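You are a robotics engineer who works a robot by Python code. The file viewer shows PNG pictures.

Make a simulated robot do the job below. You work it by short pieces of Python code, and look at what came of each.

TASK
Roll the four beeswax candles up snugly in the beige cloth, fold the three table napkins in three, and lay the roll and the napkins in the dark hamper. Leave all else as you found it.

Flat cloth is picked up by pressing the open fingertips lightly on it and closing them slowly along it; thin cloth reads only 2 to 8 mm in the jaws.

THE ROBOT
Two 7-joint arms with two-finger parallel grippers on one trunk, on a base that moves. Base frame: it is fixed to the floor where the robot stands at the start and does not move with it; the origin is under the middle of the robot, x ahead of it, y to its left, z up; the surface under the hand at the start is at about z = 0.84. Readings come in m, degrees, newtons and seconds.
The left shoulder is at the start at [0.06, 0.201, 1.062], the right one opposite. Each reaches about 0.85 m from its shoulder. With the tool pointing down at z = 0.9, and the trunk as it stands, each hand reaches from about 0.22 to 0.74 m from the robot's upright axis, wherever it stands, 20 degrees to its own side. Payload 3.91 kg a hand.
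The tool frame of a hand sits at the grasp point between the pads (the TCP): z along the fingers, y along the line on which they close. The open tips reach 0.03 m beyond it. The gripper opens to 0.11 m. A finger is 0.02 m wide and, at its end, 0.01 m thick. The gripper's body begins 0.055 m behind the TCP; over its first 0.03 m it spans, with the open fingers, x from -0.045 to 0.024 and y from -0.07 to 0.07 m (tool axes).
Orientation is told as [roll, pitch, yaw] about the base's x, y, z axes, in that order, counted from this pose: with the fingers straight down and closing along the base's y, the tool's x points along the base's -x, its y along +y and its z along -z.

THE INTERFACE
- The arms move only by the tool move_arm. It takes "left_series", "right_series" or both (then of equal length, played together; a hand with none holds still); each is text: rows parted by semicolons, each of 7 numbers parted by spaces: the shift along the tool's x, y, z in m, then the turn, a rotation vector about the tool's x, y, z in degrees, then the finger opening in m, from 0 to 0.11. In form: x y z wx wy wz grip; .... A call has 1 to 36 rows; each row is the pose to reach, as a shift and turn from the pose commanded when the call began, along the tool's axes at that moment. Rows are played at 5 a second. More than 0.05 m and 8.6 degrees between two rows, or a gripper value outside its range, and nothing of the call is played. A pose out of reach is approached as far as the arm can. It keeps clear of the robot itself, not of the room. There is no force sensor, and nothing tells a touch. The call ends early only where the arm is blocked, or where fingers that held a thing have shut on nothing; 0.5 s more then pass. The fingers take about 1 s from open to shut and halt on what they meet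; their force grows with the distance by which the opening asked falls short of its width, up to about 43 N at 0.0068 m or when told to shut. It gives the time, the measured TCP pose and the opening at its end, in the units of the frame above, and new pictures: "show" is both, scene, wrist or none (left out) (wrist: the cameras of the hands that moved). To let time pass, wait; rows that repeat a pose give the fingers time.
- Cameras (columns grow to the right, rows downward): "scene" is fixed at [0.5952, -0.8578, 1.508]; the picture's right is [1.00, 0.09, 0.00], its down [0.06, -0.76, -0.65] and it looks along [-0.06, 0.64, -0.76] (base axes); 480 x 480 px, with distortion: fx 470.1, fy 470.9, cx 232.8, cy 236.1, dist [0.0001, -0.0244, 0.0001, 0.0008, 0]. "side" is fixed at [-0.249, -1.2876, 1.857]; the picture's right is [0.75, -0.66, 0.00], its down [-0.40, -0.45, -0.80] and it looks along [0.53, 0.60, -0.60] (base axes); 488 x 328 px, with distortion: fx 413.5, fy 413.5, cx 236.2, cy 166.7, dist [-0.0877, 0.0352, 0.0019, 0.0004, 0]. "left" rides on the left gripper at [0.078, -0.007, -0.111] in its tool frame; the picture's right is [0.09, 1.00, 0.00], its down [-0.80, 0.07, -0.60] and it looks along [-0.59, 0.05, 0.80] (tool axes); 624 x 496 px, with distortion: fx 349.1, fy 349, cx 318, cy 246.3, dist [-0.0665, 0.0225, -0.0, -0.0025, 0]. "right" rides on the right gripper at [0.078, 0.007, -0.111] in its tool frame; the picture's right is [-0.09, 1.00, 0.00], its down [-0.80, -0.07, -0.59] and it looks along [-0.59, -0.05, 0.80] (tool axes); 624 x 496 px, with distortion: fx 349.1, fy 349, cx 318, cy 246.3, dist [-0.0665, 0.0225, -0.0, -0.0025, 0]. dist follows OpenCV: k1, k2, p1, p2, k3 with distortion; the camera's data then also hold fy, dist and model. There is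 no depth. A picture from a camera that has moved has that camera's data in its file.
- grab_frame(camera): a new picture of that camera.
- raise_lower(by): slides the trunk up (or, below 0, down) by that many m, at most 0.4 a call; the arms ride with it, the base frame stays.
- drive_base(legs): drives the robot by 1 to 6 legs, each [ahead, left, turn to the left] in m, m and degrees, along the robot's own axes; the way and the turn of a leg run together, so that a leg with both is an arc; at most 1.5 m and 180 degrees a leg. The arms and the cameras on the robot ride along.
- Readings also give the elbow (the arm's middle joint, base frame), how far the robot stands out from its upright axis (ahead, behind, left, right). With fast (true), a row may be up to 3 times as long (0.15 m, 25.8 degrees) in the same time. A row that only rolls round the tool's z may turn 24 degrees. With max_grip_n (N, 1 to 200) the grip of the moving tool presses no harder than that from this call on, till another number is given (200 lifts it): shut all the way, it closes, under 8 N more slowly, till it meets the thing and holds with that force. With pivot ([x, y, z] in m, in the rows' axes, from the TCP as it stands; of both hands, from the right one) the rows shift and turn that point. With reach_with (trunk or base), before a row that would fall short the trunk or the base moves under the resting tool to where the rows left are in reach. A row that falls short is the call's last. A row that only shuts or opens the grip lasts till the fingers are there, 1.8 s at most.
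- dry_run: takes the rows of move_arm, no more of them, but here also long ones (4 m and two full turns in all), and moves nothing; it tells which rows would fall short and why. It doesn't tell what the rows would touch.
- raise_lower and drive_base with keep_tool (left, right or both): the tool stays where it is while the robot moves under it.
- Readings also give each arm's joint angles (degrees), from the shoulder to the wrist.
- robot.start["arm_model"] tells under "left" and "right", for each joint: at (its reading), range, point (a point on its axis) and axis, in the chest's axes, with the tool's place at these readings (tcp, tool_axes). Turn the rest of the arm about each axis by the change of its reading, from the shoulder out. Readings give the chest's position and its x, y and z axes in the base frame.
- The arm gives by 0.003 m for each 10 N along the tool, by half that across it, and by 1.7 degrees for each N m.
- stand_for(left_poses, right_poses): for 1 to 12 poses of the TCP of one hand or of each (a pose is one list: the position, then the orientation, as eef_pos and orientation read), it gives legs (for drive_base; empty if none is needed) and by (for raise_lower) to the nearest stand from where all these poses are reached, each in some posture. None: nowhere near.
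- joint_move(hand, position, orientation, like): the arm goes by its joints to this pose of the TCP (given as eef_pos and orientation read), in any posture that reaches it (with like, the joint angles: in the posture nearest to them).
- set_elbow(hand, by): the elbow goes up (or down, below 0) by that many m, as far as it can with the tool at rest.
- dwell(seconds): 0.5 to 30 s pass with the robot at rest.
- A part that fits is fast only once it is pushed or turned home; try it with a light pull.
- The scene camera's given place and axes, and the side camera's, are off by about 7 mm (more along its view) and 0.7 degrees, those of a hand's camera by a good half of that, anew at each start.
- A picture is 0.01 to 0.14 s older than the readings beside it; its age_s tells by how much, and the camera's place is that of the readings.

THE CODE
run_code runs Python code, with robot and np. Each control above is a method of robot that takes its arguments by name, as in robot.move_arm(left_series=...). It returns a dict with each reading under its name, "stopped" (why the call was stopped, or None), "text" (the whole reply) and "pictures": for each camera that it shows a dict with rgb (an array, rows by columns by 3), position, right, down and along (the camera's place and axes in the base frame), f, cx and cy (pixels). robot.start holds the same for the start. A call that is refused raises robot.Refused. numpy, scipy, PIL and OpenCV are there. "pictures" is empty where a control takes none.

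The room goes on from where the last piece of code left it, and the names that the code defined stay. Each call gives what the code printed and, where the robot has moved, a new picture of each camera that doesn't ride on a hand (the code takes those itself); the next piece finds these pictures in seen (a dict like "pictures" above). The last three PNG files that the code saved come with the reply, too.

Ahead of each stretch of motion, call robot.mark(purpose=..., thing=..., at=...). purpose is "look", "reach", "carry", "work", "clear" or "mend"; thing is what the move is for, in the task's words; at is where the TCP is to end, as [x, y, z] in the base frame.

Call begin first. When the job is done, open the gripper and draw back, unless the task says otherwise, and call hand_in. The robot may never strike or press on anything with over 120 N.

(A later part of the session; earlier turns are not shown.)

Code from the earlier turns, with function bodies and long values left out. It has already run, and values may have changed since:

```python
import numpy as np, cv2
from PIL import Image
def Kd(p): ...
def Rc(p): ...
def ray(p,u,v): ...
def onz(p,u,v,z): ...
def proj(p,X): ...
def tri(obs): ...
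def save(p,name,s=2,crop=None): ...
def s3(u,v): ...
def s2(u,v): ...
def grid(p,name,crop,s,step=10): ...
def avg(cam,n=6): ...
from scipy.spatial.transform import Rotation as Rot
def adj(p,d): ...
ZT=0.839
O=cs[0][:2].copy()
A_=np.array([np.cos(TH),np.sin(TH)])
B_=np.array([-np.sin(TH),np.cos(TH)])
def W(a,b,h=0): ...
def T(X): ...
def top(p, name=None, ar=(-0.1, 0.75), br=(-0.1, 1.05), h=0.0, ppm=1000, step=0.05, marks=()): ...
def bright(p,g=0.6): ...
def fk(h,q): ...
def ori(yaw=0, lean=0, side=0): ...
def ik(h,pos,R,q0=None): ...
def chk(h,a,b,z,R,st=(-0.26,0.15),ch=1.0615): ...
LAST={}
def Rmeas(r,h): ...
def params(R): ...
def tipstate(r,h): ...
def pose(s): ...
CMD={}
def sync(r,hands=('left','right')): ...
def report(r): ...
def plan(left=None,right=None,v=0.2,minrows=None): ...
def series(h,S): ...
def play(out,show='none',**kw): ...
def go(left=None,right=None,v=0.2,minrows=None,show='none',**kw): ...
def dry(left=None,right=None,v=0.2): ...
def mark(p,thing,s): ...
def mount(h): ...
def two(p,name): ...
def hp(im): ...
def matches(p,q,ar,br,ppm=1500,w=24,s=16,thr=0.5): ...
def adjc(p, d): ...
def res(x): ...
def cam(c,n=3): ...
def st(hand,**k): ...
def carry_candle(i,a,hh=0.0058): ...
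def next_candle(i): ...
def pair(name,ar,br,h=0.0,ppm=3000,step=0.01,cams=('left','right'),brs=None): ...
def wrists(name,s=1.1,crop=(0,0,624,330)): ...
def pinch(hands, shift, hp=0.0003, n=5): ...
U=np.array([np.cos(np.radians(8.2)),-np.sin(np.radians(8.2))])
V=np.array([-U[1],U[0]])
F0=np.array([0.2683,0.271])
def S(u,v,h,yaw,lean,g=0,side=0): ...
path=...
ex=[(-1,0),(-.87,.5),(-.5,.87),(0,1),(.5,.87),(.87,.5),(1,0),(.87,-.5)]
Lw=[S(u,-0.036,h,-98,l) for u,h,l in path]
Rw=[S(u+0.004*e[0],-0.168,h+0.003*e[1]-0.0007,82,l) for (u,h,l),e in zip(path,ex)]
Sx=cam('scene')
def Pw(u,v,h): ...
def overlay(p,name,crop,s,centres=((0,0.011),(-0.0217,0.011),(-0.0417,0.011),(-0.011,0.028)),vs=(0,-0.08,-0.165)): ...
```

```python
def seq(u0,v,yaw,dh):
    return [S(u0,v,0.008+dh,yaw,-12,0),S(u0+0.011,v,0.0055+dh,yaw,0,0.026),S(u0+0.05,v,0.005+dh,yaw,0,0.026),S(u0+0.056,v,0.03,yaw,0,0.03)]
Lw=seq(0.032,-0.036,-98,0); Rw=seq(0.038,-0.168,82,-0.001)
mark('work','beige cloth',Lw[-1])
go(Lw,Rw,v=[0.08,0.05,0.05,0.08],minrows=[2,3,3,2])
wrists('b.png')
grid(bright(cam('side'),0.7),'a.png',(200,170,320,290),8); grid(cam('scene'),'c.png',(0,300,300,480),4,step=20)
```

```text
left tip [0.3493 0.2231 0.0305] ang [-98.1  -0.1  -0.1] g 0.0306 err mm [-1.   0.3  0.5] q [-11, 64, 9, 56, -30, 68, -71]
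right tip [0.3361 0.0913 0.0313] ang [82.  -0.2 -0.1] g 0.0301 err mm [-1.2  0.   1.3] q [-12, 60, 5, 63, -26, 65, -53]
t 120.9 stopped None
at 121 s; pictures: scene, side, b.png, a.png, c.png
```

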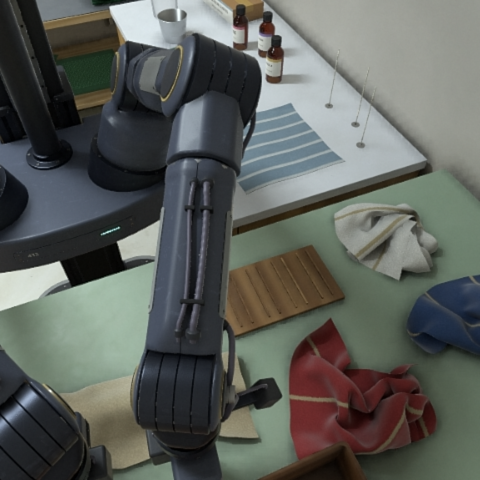

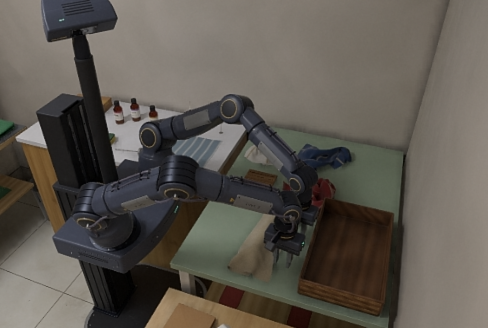

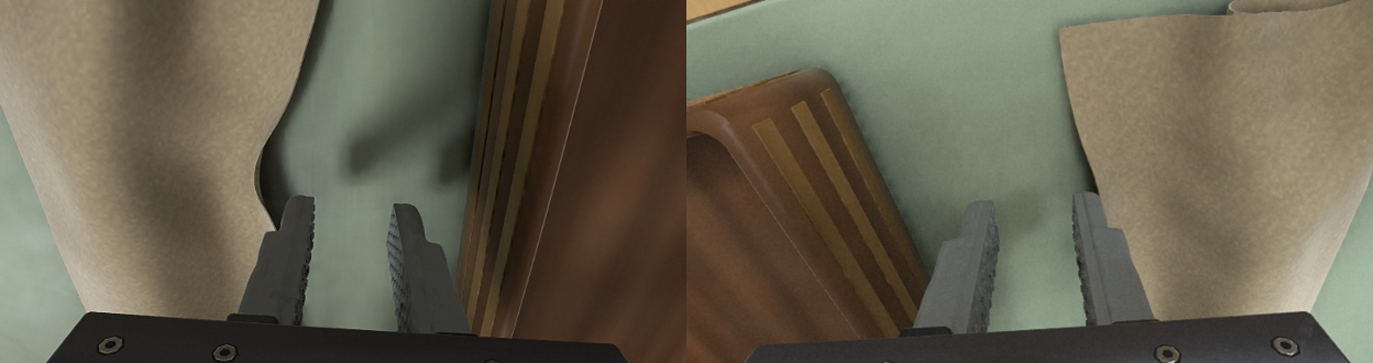

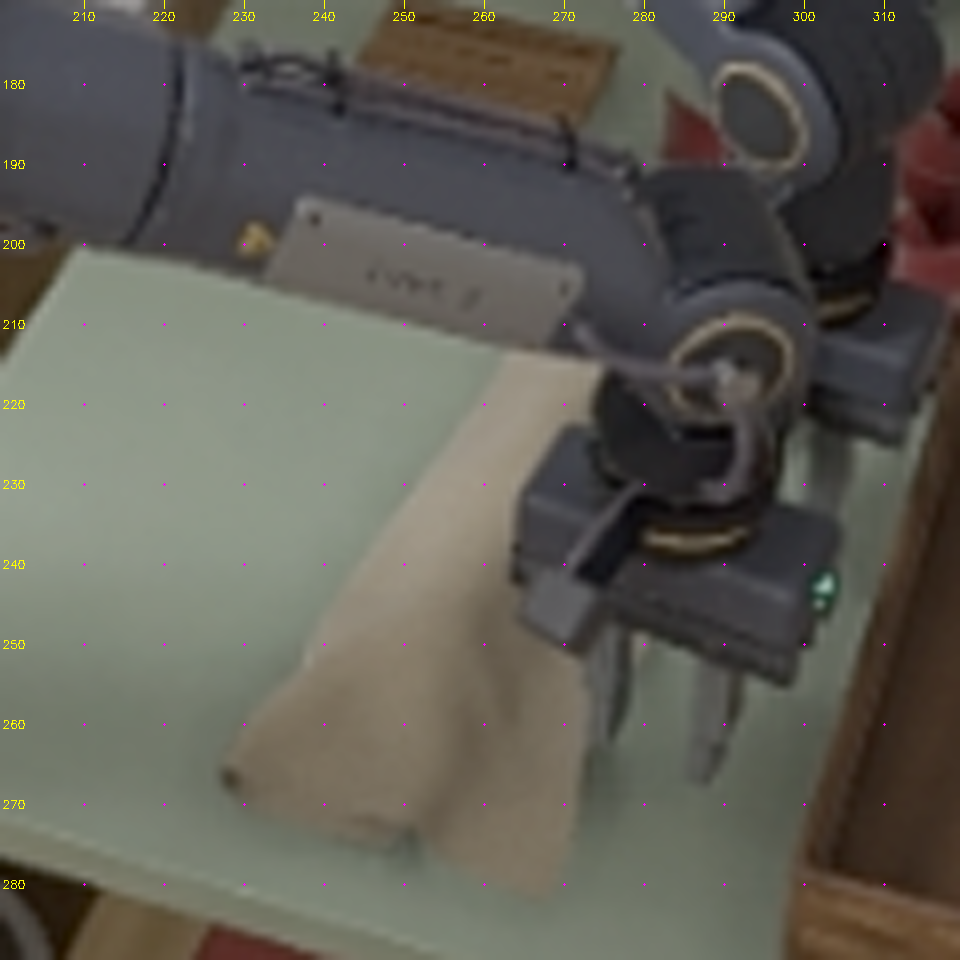

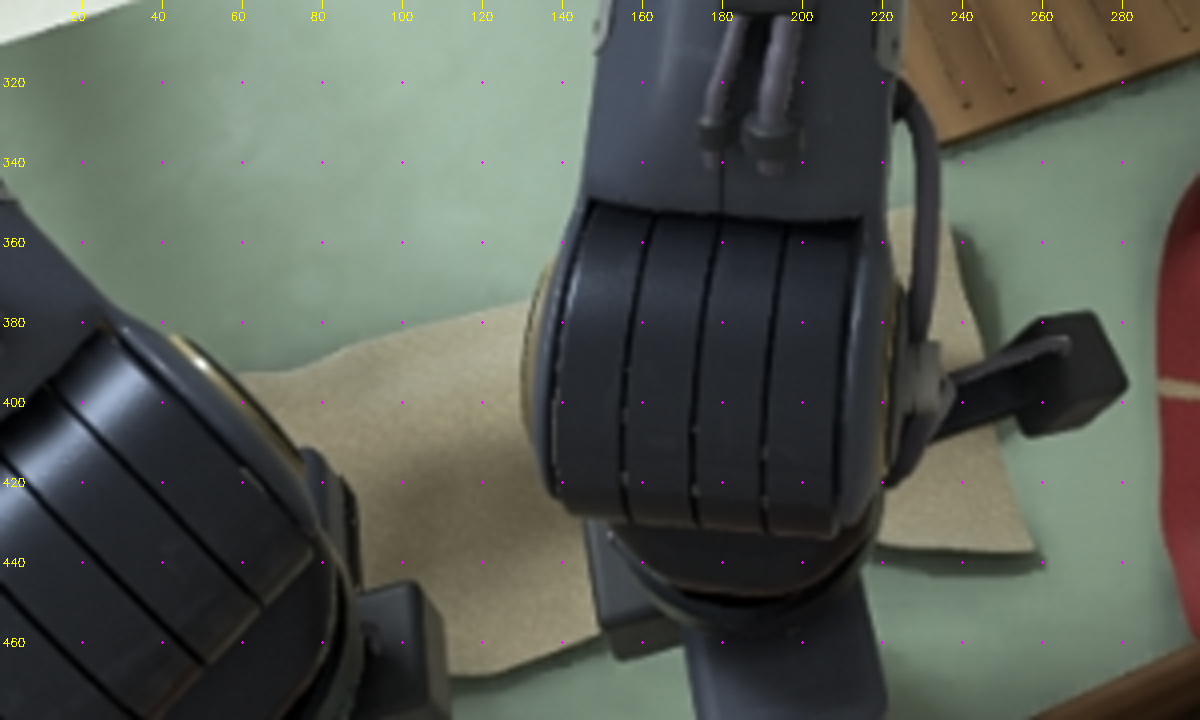

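```python
Lw=[S(0.06,-0.033,0.058,-98,0,0.06),S(-0.024,-0.025,0.058,-98,0,0.095)]
Rw=[S(0.063,-0.16,0.058,82,0,0.06),S(-0.024,-0.148,0.058,82,0,0.095)]
mark('reach','roll',S(-0.024,-0.025,0.005,-98,0))
go(Lw,Rw,v=0.12)
overlay(cam('scene'),'a.png',(0,300,300,480),4)
pair('b.png',(0.14,0.36),None,h=0.012,brs=[(0.16,0.36),(0.0,0.2)],step=0.02,ppm=3200)
wrists('c.png')
rb=LAST['r']; print(rb['robot x, y, heading'],rb['chest position'])
CH=np.array(rb['chest position']); CA=np.array(rb['chest axes'])
def ikt(hd,s,q0=None):
    p,R=pose(np.array(s,float)); q,e,r_=ik(hd,CA@(p-CH),CA@R,q0 if q0 is not None else LAST['r'][hd+'_joint angles']); return np.round(q).astype(int).tolist(),round(e,1),round(r_,1)
for a in (0.55,0.565,0.58):
    for lean in (30,35,40,45):
        print(a,lean,ikt('left',[a+0.004,0.265,0.014,-94,lean,0,0]),ikt('right',[a-0.004,0.143,0.014,86,lean,0,0]))
```

```text
left tip [0.2403 0.25   0.0586] ang [-98.   -0.   -0.1] g 0.0955 err mm [-0.6  0.3  0.6] q [-10, 45, 9, 89, -31, 57, -63]
right tip [0.2214 0.128  0.0593] ang [82.  -0.  -0.2] g 0.095 err mm [-2.   0.1  1.3] q [-20, 46, 5, 90, -27, 56, -39]
t 123.2 stopped None
[0.1667, -0.1951, -60.1] [0.1675, -0.1996, 1.0618]
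0.55 30 ([-8, 92, 7, 4, -32, 58, -84], np.float64(1.4), np.float64(0.2)) ([-15, 94, -9, 4, -21, 58, -65], np.float64(4.8), np.float64(0.5))
0.55 35 ([-7, 83, 5, 25, -37, 43, -75], np.float64(0.0), np.float64(0.0)) ([-15, 87, -1, 20, -35, 46, -57], np.float64(0.0), np.float64(0.0))
0.55 40 ([-8, 79, 1, 36, -41, 32, -67], np.float64(0.0), np.float64(0.0)) ([-16, 83, -5, 32, -40, 36, -48], np.float64(0.0), np.float64(0.0))
0.55 45 ([-10, 77, -5, 43, -44, 23, -58], np.float64(0.0), np.float64(0.0)) ([-18, 81, -11, 40, -44, 27, -38], np.float64(0.0), np.float64(0.0))
0.565 30 ([-8, 92, 5, 4, -30, 56, -84], np.float64(12.5), np.float64(1.4)) ([-15, 94, -31, 4, 2, 57, -67], np.float64(15.4), np.float64(1.7))
0.565 35 ([-8, 92, 7, 5, -33, 52, -83], np.float64(0.0), np.float64(0.0)) ([-14, 95, -7, 4, -25, 53, -64], np.float64(3.4), np.float64(0.4))
0.565 40 ([-7, 83, 4, 26, -39, 37, -72], np.float64(0.0), np.float64(0.0)) ([-15, 88, -3, 21, -37, 41, -54], np.float64(0.0), np.float64(0.0))
0.565 45 ([-8, 80, -2, 35, -43, 26, -63], np.float64(0.0), np.float64(0.0)) ([-16, 84, -8, 32, -42, 31, -44], np.float64(0.0), np.float64(0.0))
0.58 30 ([-8, 92, 4, 4, -29, 55, -84], np.float64(23.8), np.float64(2.6)) ([-15, 95, -49, 4, 21, 56, -68], np.float64(26.3), np.float64(2.9))
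0.58 35 ([-8, 93, 4, 4, -31, 51, -83], np.float64(11.3), np.float64(1.2)) ([-15, 95, -29, 4, -2, 51, -65], np.float64(14.4), np.float64(1.5))
0.58 40 ([-8, 92, 6, 7, -35, 45, -81], np.float64(0.0), np.float64(0.0)) ([-14, 96, -7, 4, -28, 47, -62], np.float64(2.9), np.float64(0.3))
0.58 45 ([-7, 85, 2, 25, -40, 31, -69], np.float64(0.0), np.float64(0.0)) ([-15, 89, -5, 20, -39, 35, -50], np.float64(0.0), np.float64(0.0))
at 123 s; pictures: scene, side, a.png, b.png, c.png
```

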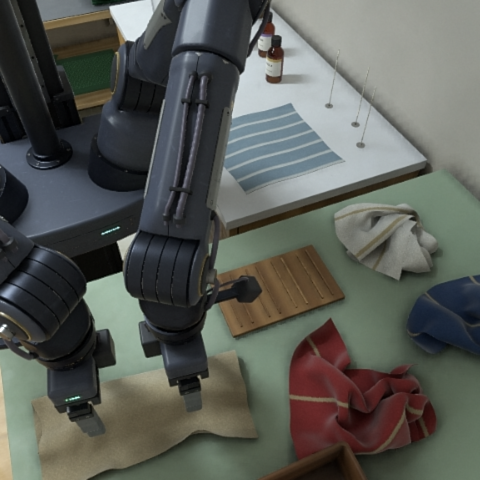

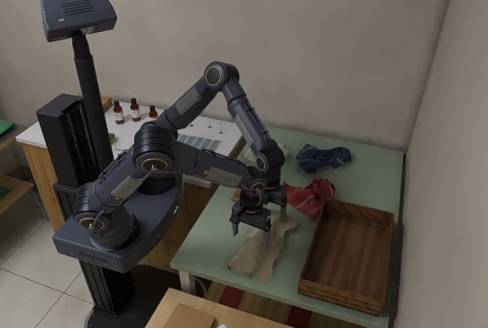

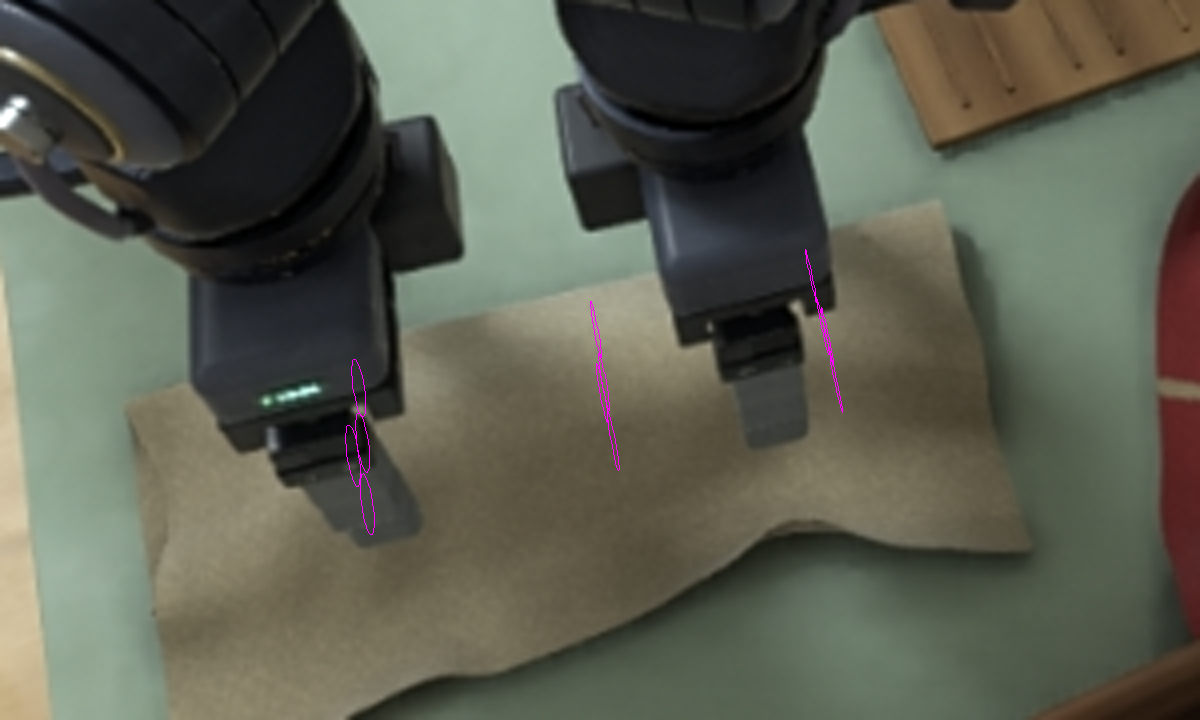

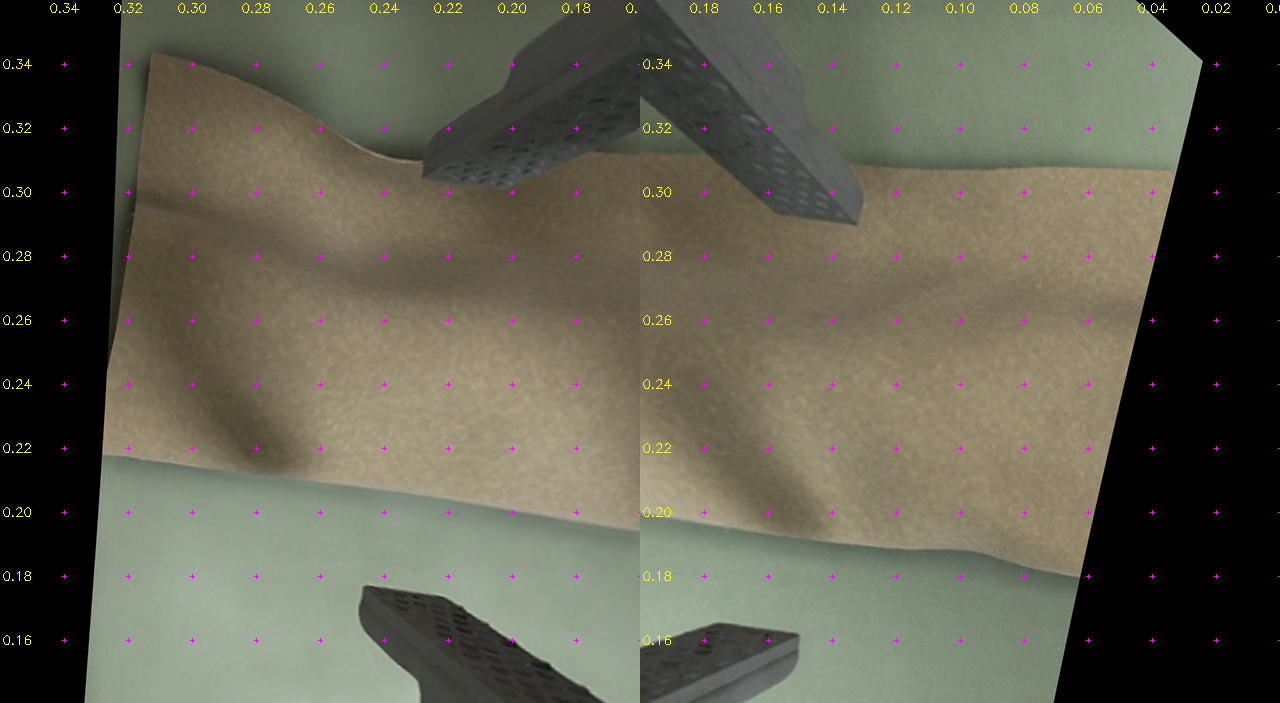

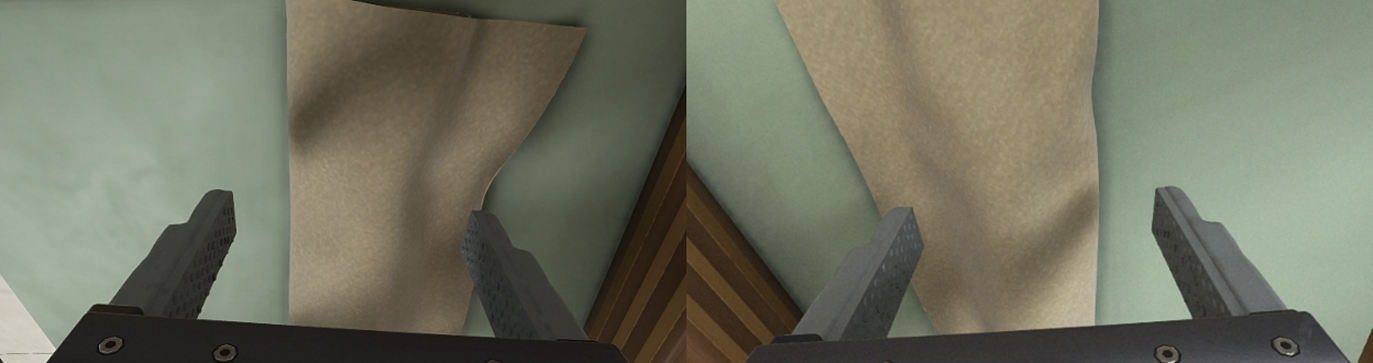

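```python
go([S(-0.023,-0.025,0.0048,-98,0,0.088)],[S(-0.022,-0.146,0.004,82,0,0.088)],v=0.06)
wrists('a.png')
mark('work','roll',S(-0.023,-0.025,0.005,-98,0))
go([st('left',g=0.066)],[st('right',g=0.066)],minrows=4,max_grip_n=10)
wrists('b.png')
```

```text
left tip [0.2414 0.249  0.0055] ang [-98.   -0.1  -0.2] g 0.0895 err mm [-0.6 -0.5  0.7] q [-9, 50, 7, 90, -33, 50, -62]
right tip [0.2236 0.1298 0.0055] ang [82.  -0.1 -0.3] g 0.089 err mm [-2.1  0.2  1.5] q [-19, 52, 3, 90, -29, 49, -38]
t 124.7 stopped None
left tip [0.2417 0.2495 0.0054] ang [-98.1  -0.2  -0.3] g 0.066 err mm [-0.3 -0.1  0.6] q [-9, 50, 7, 90, -33, 51, -62]
right tip [0.2235 0.1297 0.0053] ang [82.  -0.1  0.2] g 0.0653 err mm [-2.2  0.1  1.3] q [-19, 52, 3, 90, -29, 49, -38]
t 127.2 stopped None
at 127 s; pictures: scene, side, a.png, b.png
```

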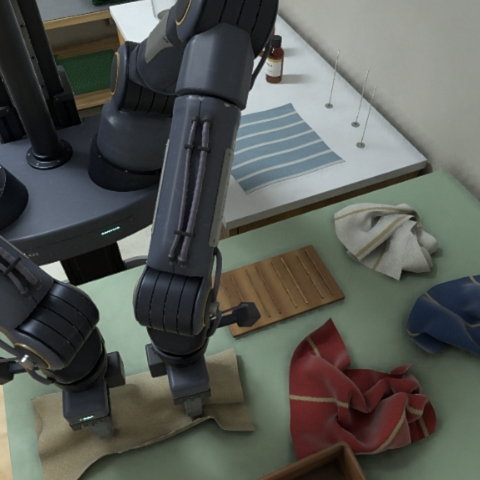

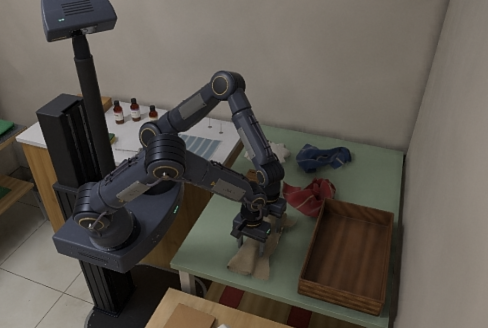

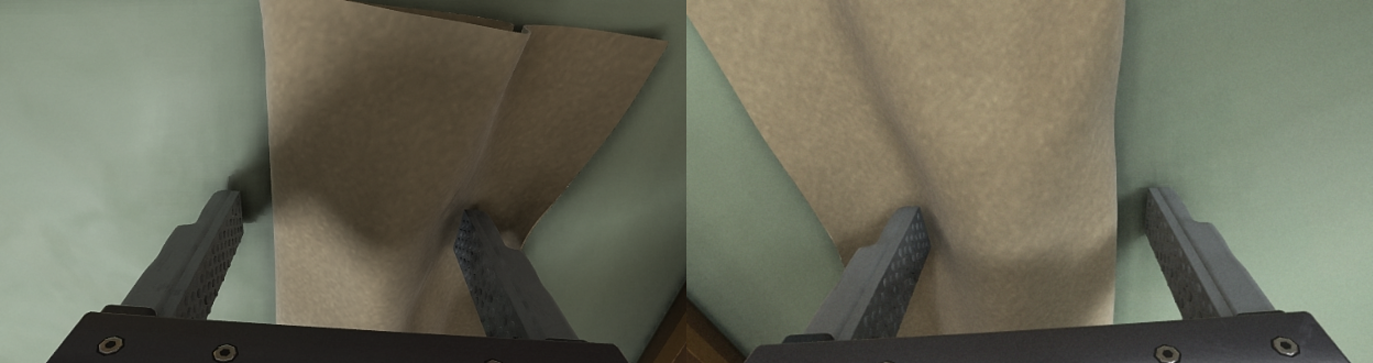

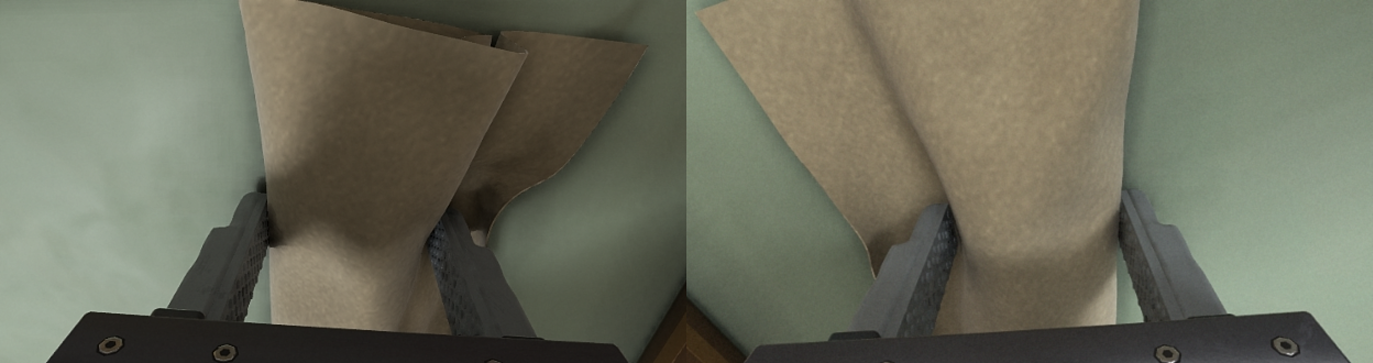

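```python
go([st('left',g=0.038)],[st('right',g=0.038)],minrows=7,max_grip_n=10)
wrists('b.png')
grid(bright(cam('side'),0.7),'a.png',(200,170,320,290),8)
```

```text
left tip [0.2415 0.2498 0.0056] ang [-98.1   0.2  -0.1] g 0.0573 err mm [-0.5  0.2  0.8] q [-10, 50, 7, 90, -33, 50, -62]
right tip [0.2235 0.1301 0.0052] ang [82.1  0.2 -0. ] g 0.0577 err mm [-2.2  0.5  1.2] q [-19, 52, 3, 91, -29, 48, -38]
t 130.2 stopped None
at 131 s; pictures: scene, side, b.png, a.png
```

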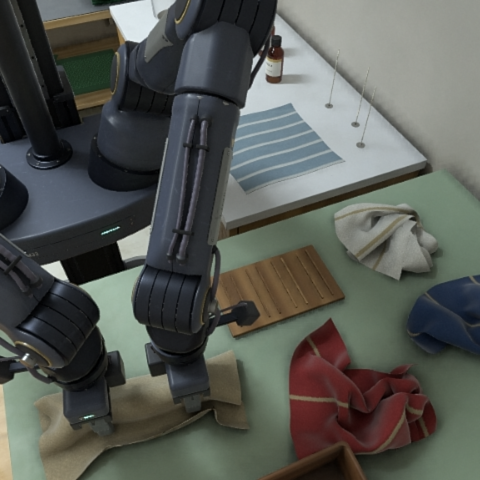

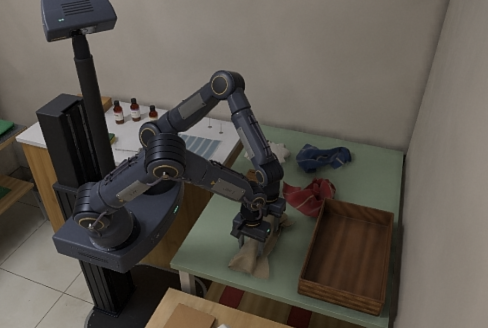

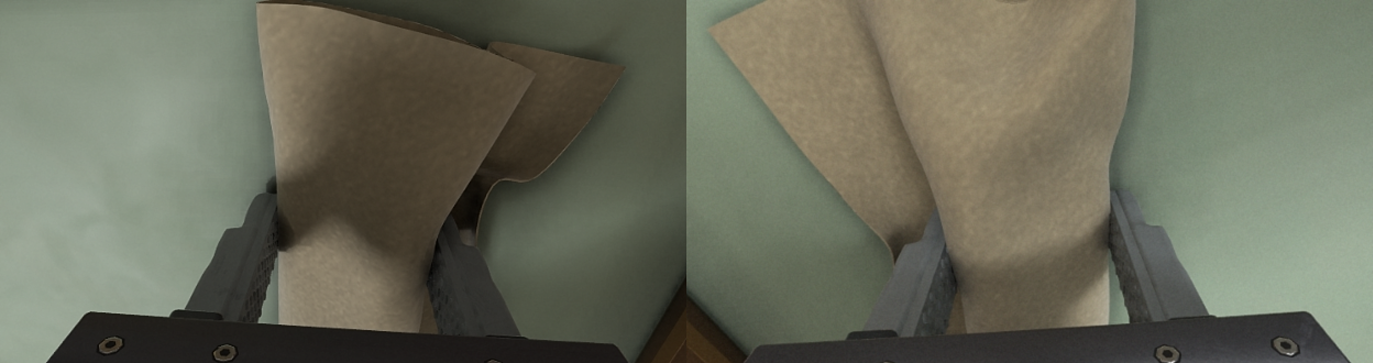

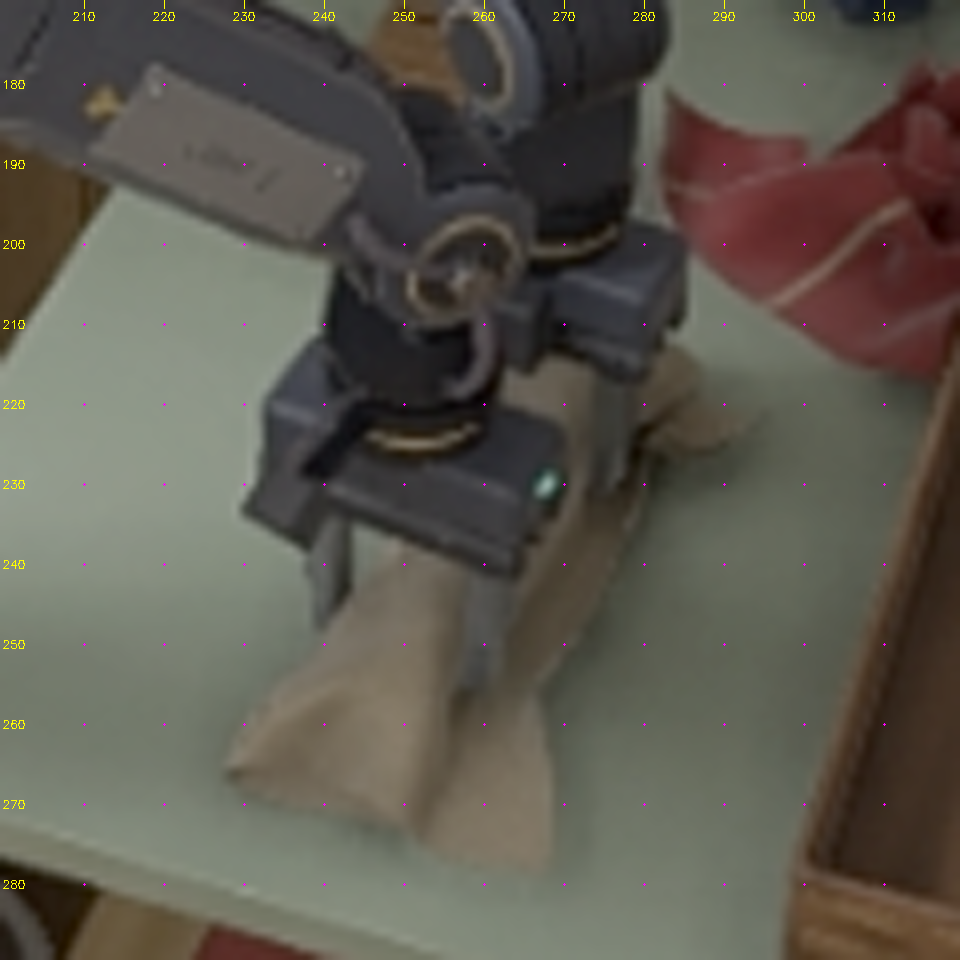

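```python
cl,cr=CMD['left'][:3].copy(),CMD['right'][:3].copy(); c0=(cl+cr)/2; off0=(cl-cr)/2
def rollpose(a,b,h,psi,lean,g=0.03):
    M=Rot.from_euler('y',-lean,degrees=True).as_matrix()@Rot.from_euler('z',psi+8,degrees=True).as_matrix()
    o=M@off0; c=np.array([a,b,h]); return [*(c+o),-90+psi,lean,0,g],[*(c-o),90+psi,lean,0,g]
def rollgo(ws,do=go,**k):
    LR=[rollpose(*w) for w in ws]; return do([x[0] for x in LR],[x[1] for x in LR],**k)
print(c0,off0)
mark('carry','roll',rollpose(0.6,0.208,0.04,0,48)[0])
r=rollgo([(c0[0],c0[1],0.03,-8,0,0.03)],v=0.04,max_grip_n=12)
wrists('b.png')
grid(bright(cam('side'),0.7),'a.png',(200,170,320,290),8)
```

```text
[0.23383526 0.18958328 0.0044    ] [0.00813416 0.05995278 0.0004    ]
left tip [0.2414 0.2497 0.0309] ang [-97.9  -0.1  -0.2] g 0.0414 err mm [-0.6  0.2  0.5] q [-10, 48, 8, 89, -32, 54, -62]
right tip [0.2235 0.1295 0.0305] ang [82.2 -0.  -0. ] g 0.0416 err mm [-2.2 -0.1  0.9] q [-20, 49, 4, 90, -28, 52, -39]
t 132.6 stopped None
at 133 s; pictures: scene, side, b.png, a.png
```

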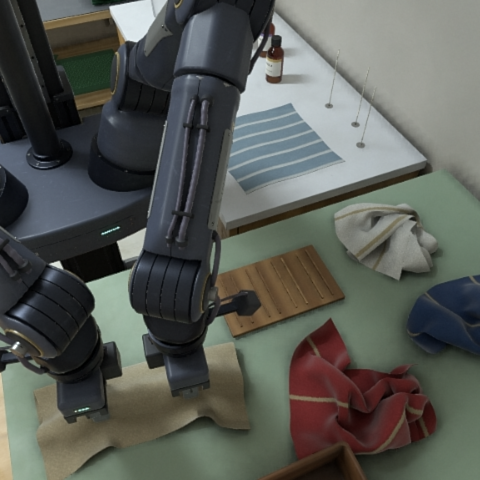

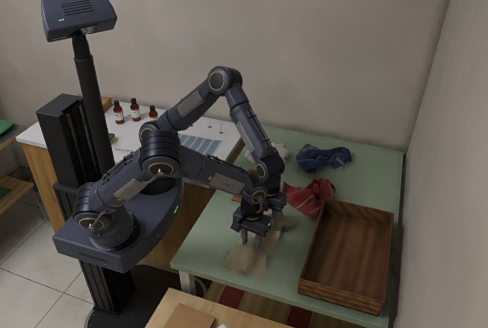

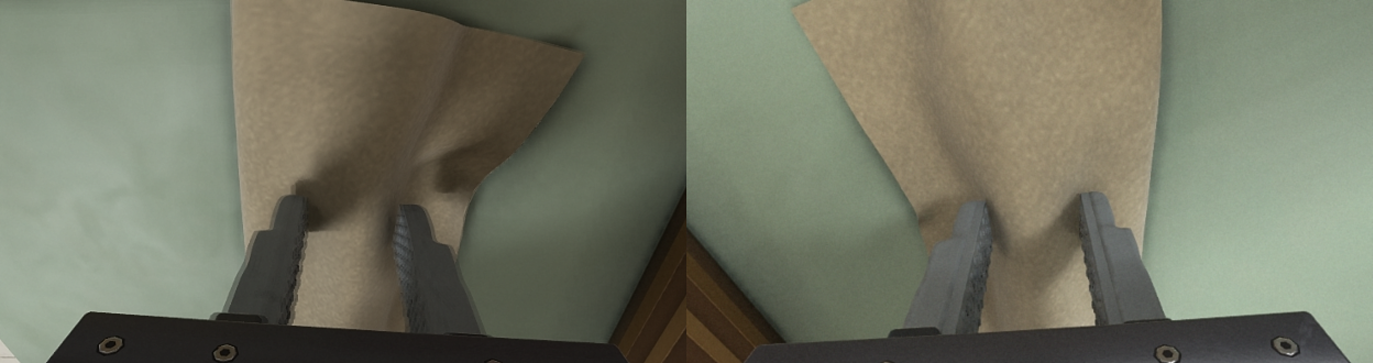

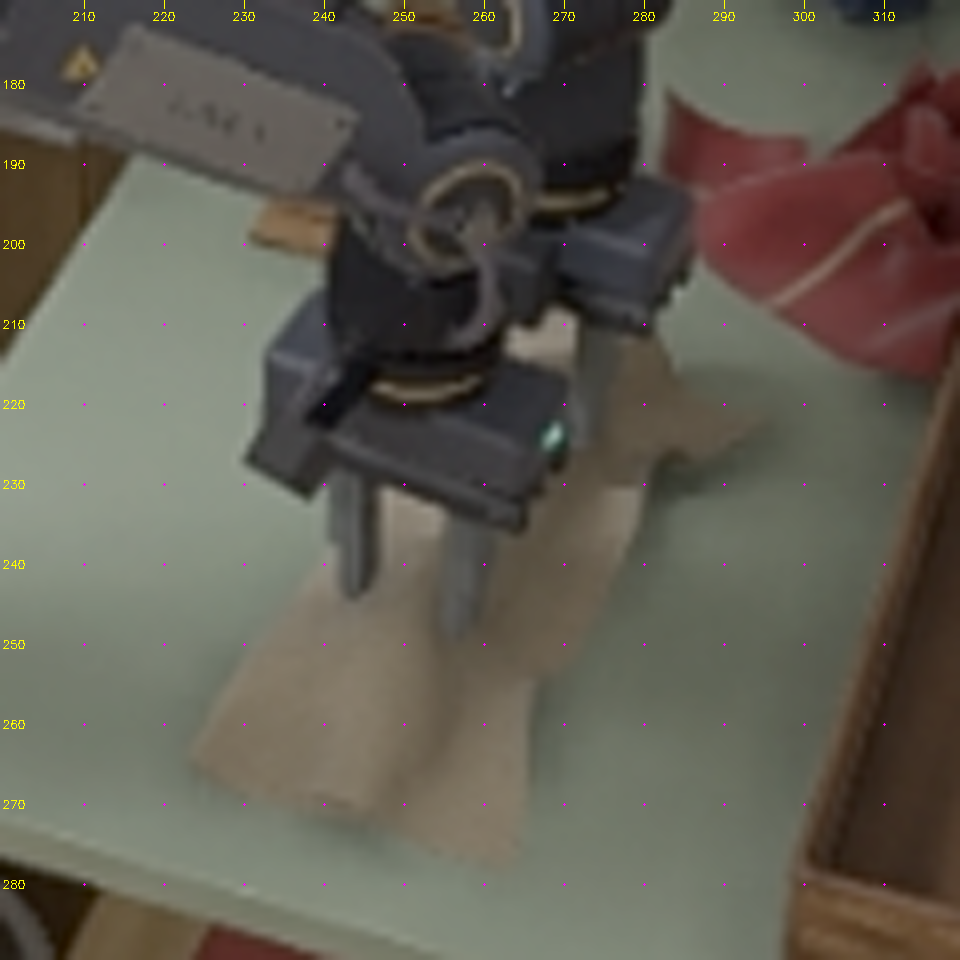

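```python
overlay(cam('scene'),'a.png',(0,300,300,480),4)
pair('b.png',(0.14,0.36),None,h=0.012,brs=[(0.16,0.36),(0.0,0.2)],step=0.02,ppm=3200)
wrists('c.png',crop=(0,0,624,330))
print(LAST['r']['text'])
```

```text
time_s: 132.6
left_eef_pos: [0.4955, -0.5952, 0.8999]
left_orientation: [-0.1, -0.2, -159.6]
left_grip_width: 0.0414
left_joint angles: [-9.8, 47.6, 8.0, 89.3, -31.7, 53.6, -62.5]
left_elbow: [0.526, -0.343, 1.291]
right_eef_pos: [0.3811, -0.6364, 0.8995]
right_orientation: [0.0, 0.0, 20.5]
right_grip_width: 0.0416
right_joint angles: [-19.5, 49.4, 4.0, 90.1, -27.9, 51.9, -38.7]
right_elbow: [0.146, -0.557, 1.298]
left joints allow a turn about the tool's z of: [130.0, -150.0]
right joints allow a turn about the tool's z of: [150.0, -150.0]
trunk travel left (down, up): [-0.506, 0.084]
robot x, y, heading: [0.1667, -0.1951, -60.1]
stands out: [0.57, 0.29, 0.31, 0.29]
chest position: [0.1675, -0.1996, 1.0618]
chest axes: [[0.4976, -0.8674, -0.0025], [0.8674, 0.4976, -0.0002], [0.0014, -0.0021, 1.0]]
at 133 s; pictures: a.png, b.png, c.png
```

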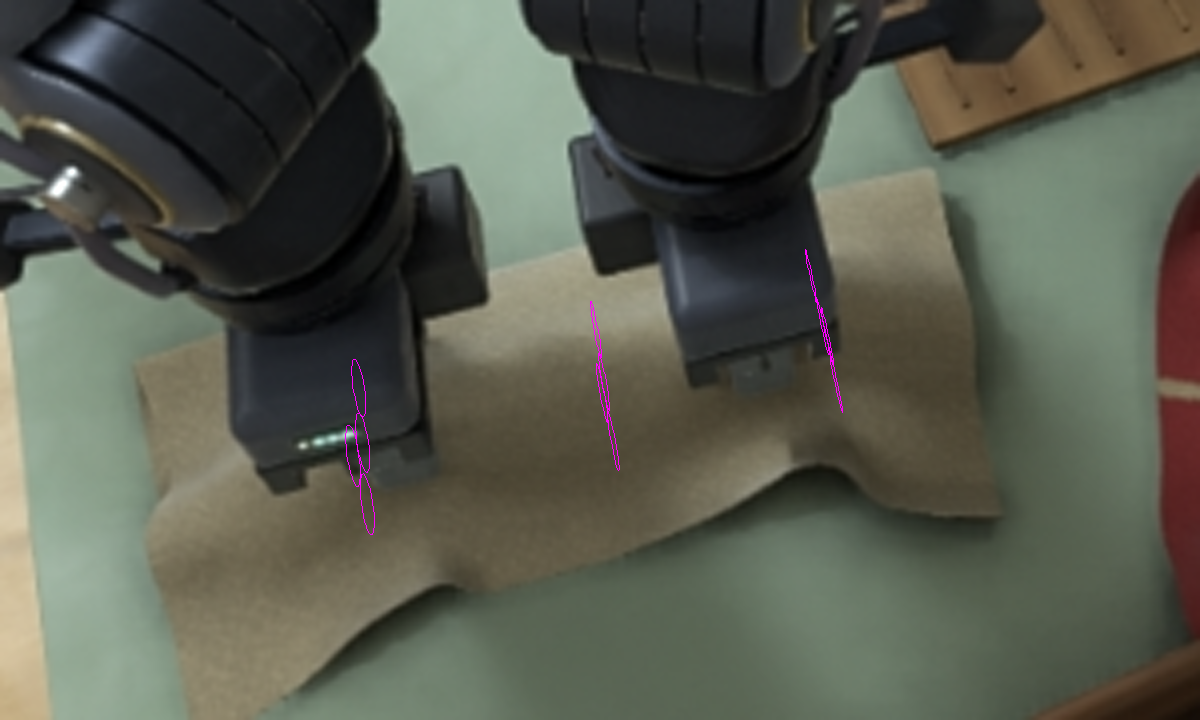

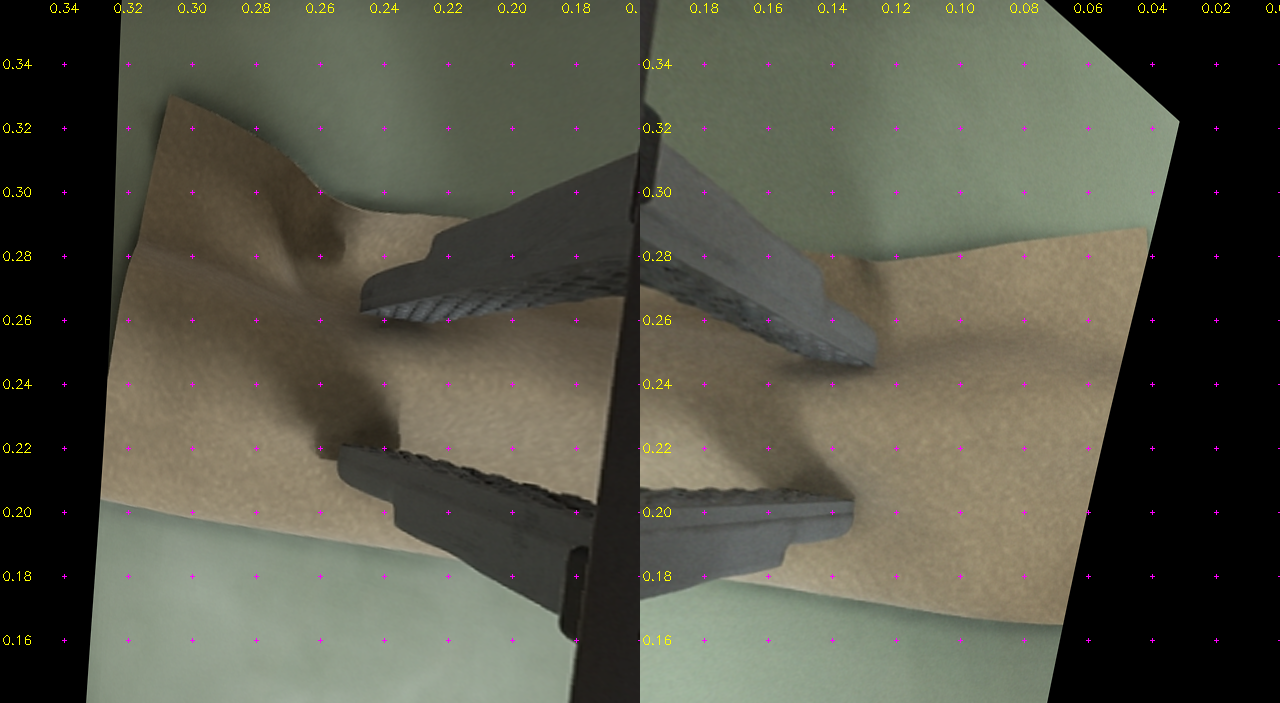

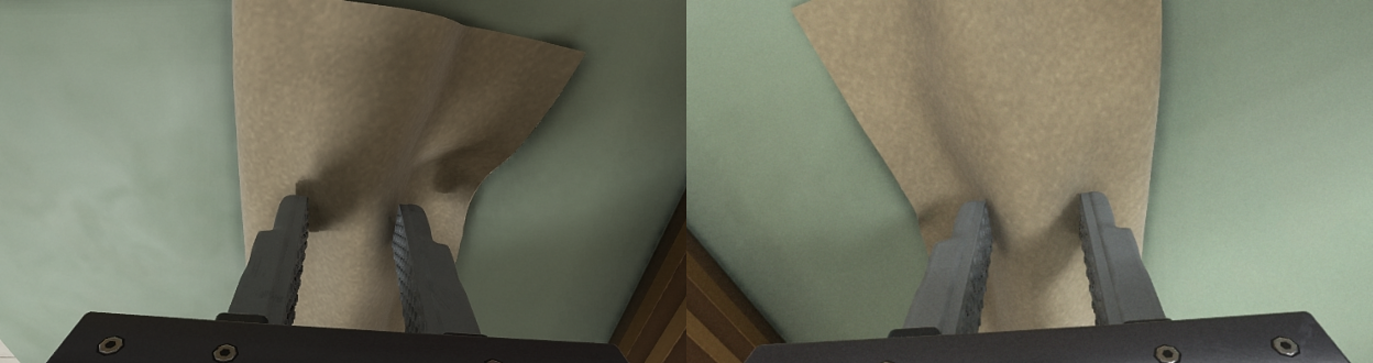

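```python
def rect(p,X,shape):
    uv=proj(p,X).astype(np.float32); g=cv2.cvtColor(p['rgb'],cv2.COLOR_RGB2GRAY).astype(np.float32)
    im=cv2.remap(g,uv[:,0].reshape(shape),uv[:,1].reshape(shape),cv2.INTER_LINEAR,borderValue=-1)
    c=cv2.remap(p['rgb'].astype(np.float32),uv[:,0].reshape(shape),uv[:,1].reshape(shape),cv2.INTER_LINEAR)
    return im,c
def profile(p,q,vr,ur=(-0.1,0.06),hs=np.arange(-0.002,0.06,0.001),sig=(1.5,5),res=0.0005,F=None,Uv=None):
    F=F0 if F is None else F; Uv=U if Uv is None else Uv; Vv=np.array([-Uv[1],Uv[0]])
    us=np.arange(*ur,res); vs=np.arange(*vr,res); uu,vv=np.meshgrid(us,vs,indexing='ij')
    ab=F+uu.ravel()[:,None]*Uv+vv.ravel()[:,None]*Vv; xy=O+ab[:,:1]*A_+ab[:,1:]*B_; out=[]
    for h in hs:
        X=np.c_[xy,np.full(len(xy),ZT+h)]; H=[];M=1
        for c in (p,q):
            g,col=rect(c,X,uu.shape); m=((col[...,0]>col[...,2]*1.15)&(col[...,0]>col[...,1]*1.03)&(g>35)).astype(np.float32); m=cv2.erode(m,np.ones((7,7)))
            l=np.log(np.maximum(g,1)); f=np.clip(cv2.GaussianBlur(l,(0,0),sig[0])-cv2.GaussianBlur(l,(0,0),sig[1]),-.03,.03); H.append(f); M=M*m
        sm=lambda x:np.convolve((x*M).sum(1),np.ones(11),'same')
        n=sm(np.ones_like(M)); out.append(sm(H[0]*H[1])/np.sqrt(sm(H[0]**2)*sm(H[1]**2)+1e-9)*np.minimum(1,n/300))
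    out=np.array(out); im=cv2.resize((np.clip(out[::-1],0,0.8)/0.8*255).astype(np.uint8),None,fx=3,fy=6,interpolation=cv2.INTER_NEAREST); im=cv2.cvtColor(im,cv2.COLOR_GRAY2RGB)
    for u in np.arange(np.ceil(ur[0]*100)/100,ur[1],0.01):
        x=int((u-ur[0])/res*3); cv2.putText(im,'%d'%round(u*1000),(x-10,12),0,0.4,(255,255,0),1)
        for h in np.arange(0,hs[-1],0.01): cv2.drawMarker(im,(x,int((hs[-1]-h)*6000+3)),(255,0,255),cv2.MARKER_CROSS,5,1)
    return im
La,Ra,Sa=cam('left',6),cam('right',6),cam('scene',10)
Image.fromarray(np.vstack([profile(La,Ra,(-0.11,-0.06)),profile(La,Sa,(-0.11,-0.06),sig=(2.5,8)),profile(Ra,Sa,(-0.11,-0.06),sig=(2.5,8))])).save('a.png')
```

```text
at 133 s; pictures: a.png
```

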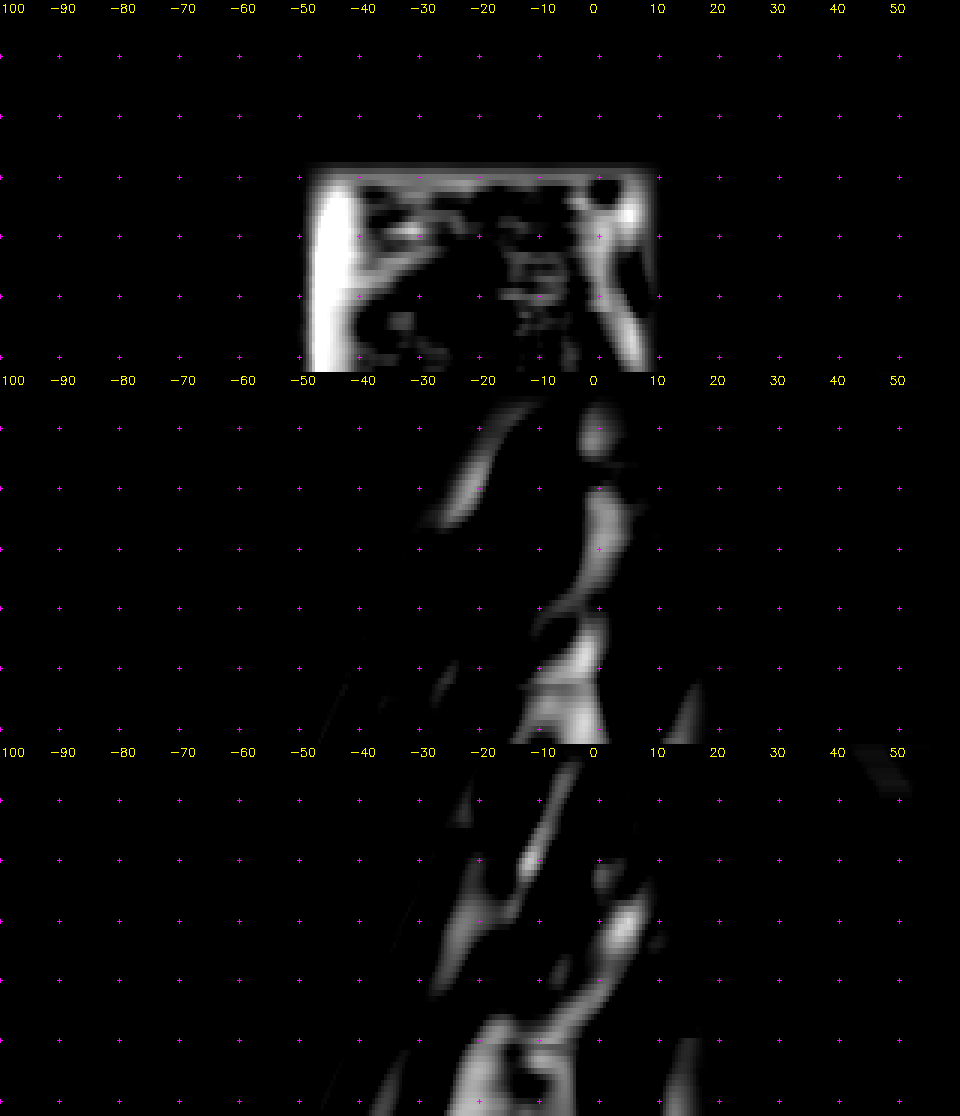

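```python
mark('mend','roll',S(-0.037,-0.025,0.005,-98,0))
go([S(-0.026,-0.025,0.042,-98,0,0.06),S(-0.037,-0.025,0.045,-98,0,0.108)],[S(-0.025,-0.146,0.042,82,0,0.06),S(-0.036,-0.146,0.045,82,0,0.108)],v=0.06,minrows=[2,3],max_grip_n=200)
Lb,Rb=cam('left',6),cam('right',6)
Image.fromarray(np.vstack([profile(La,Lb,(-0.015,0.005)),profile(La,Lb,(0.02,0.04)),profile(Ra,Rb,(-0.17,-0.155))])).save('a.png')
wrists('c.png'); overlay(cam('scene'),'b.png',(0,300,300,480),4)
```

```text
left tip [0.2276 0.2515 0.0455] ang [-97.9   0.2  -0. ] g 0.1081 err mm [-0.5 -0.   0.5] q [-10, 44, 8, 92, -32, 54, -62]
right tip [0.2096 0.1313 0.0464] ang [82.2  0.1 -0.2] g 0.1081 err mm [-2.2 -0.3  1.4] q [-21, 47, 4, 92, -28, 53, -37]
t 134.4 stopped None
at 134 s; pictures: scene, side, a.png, c.png, b.png
```

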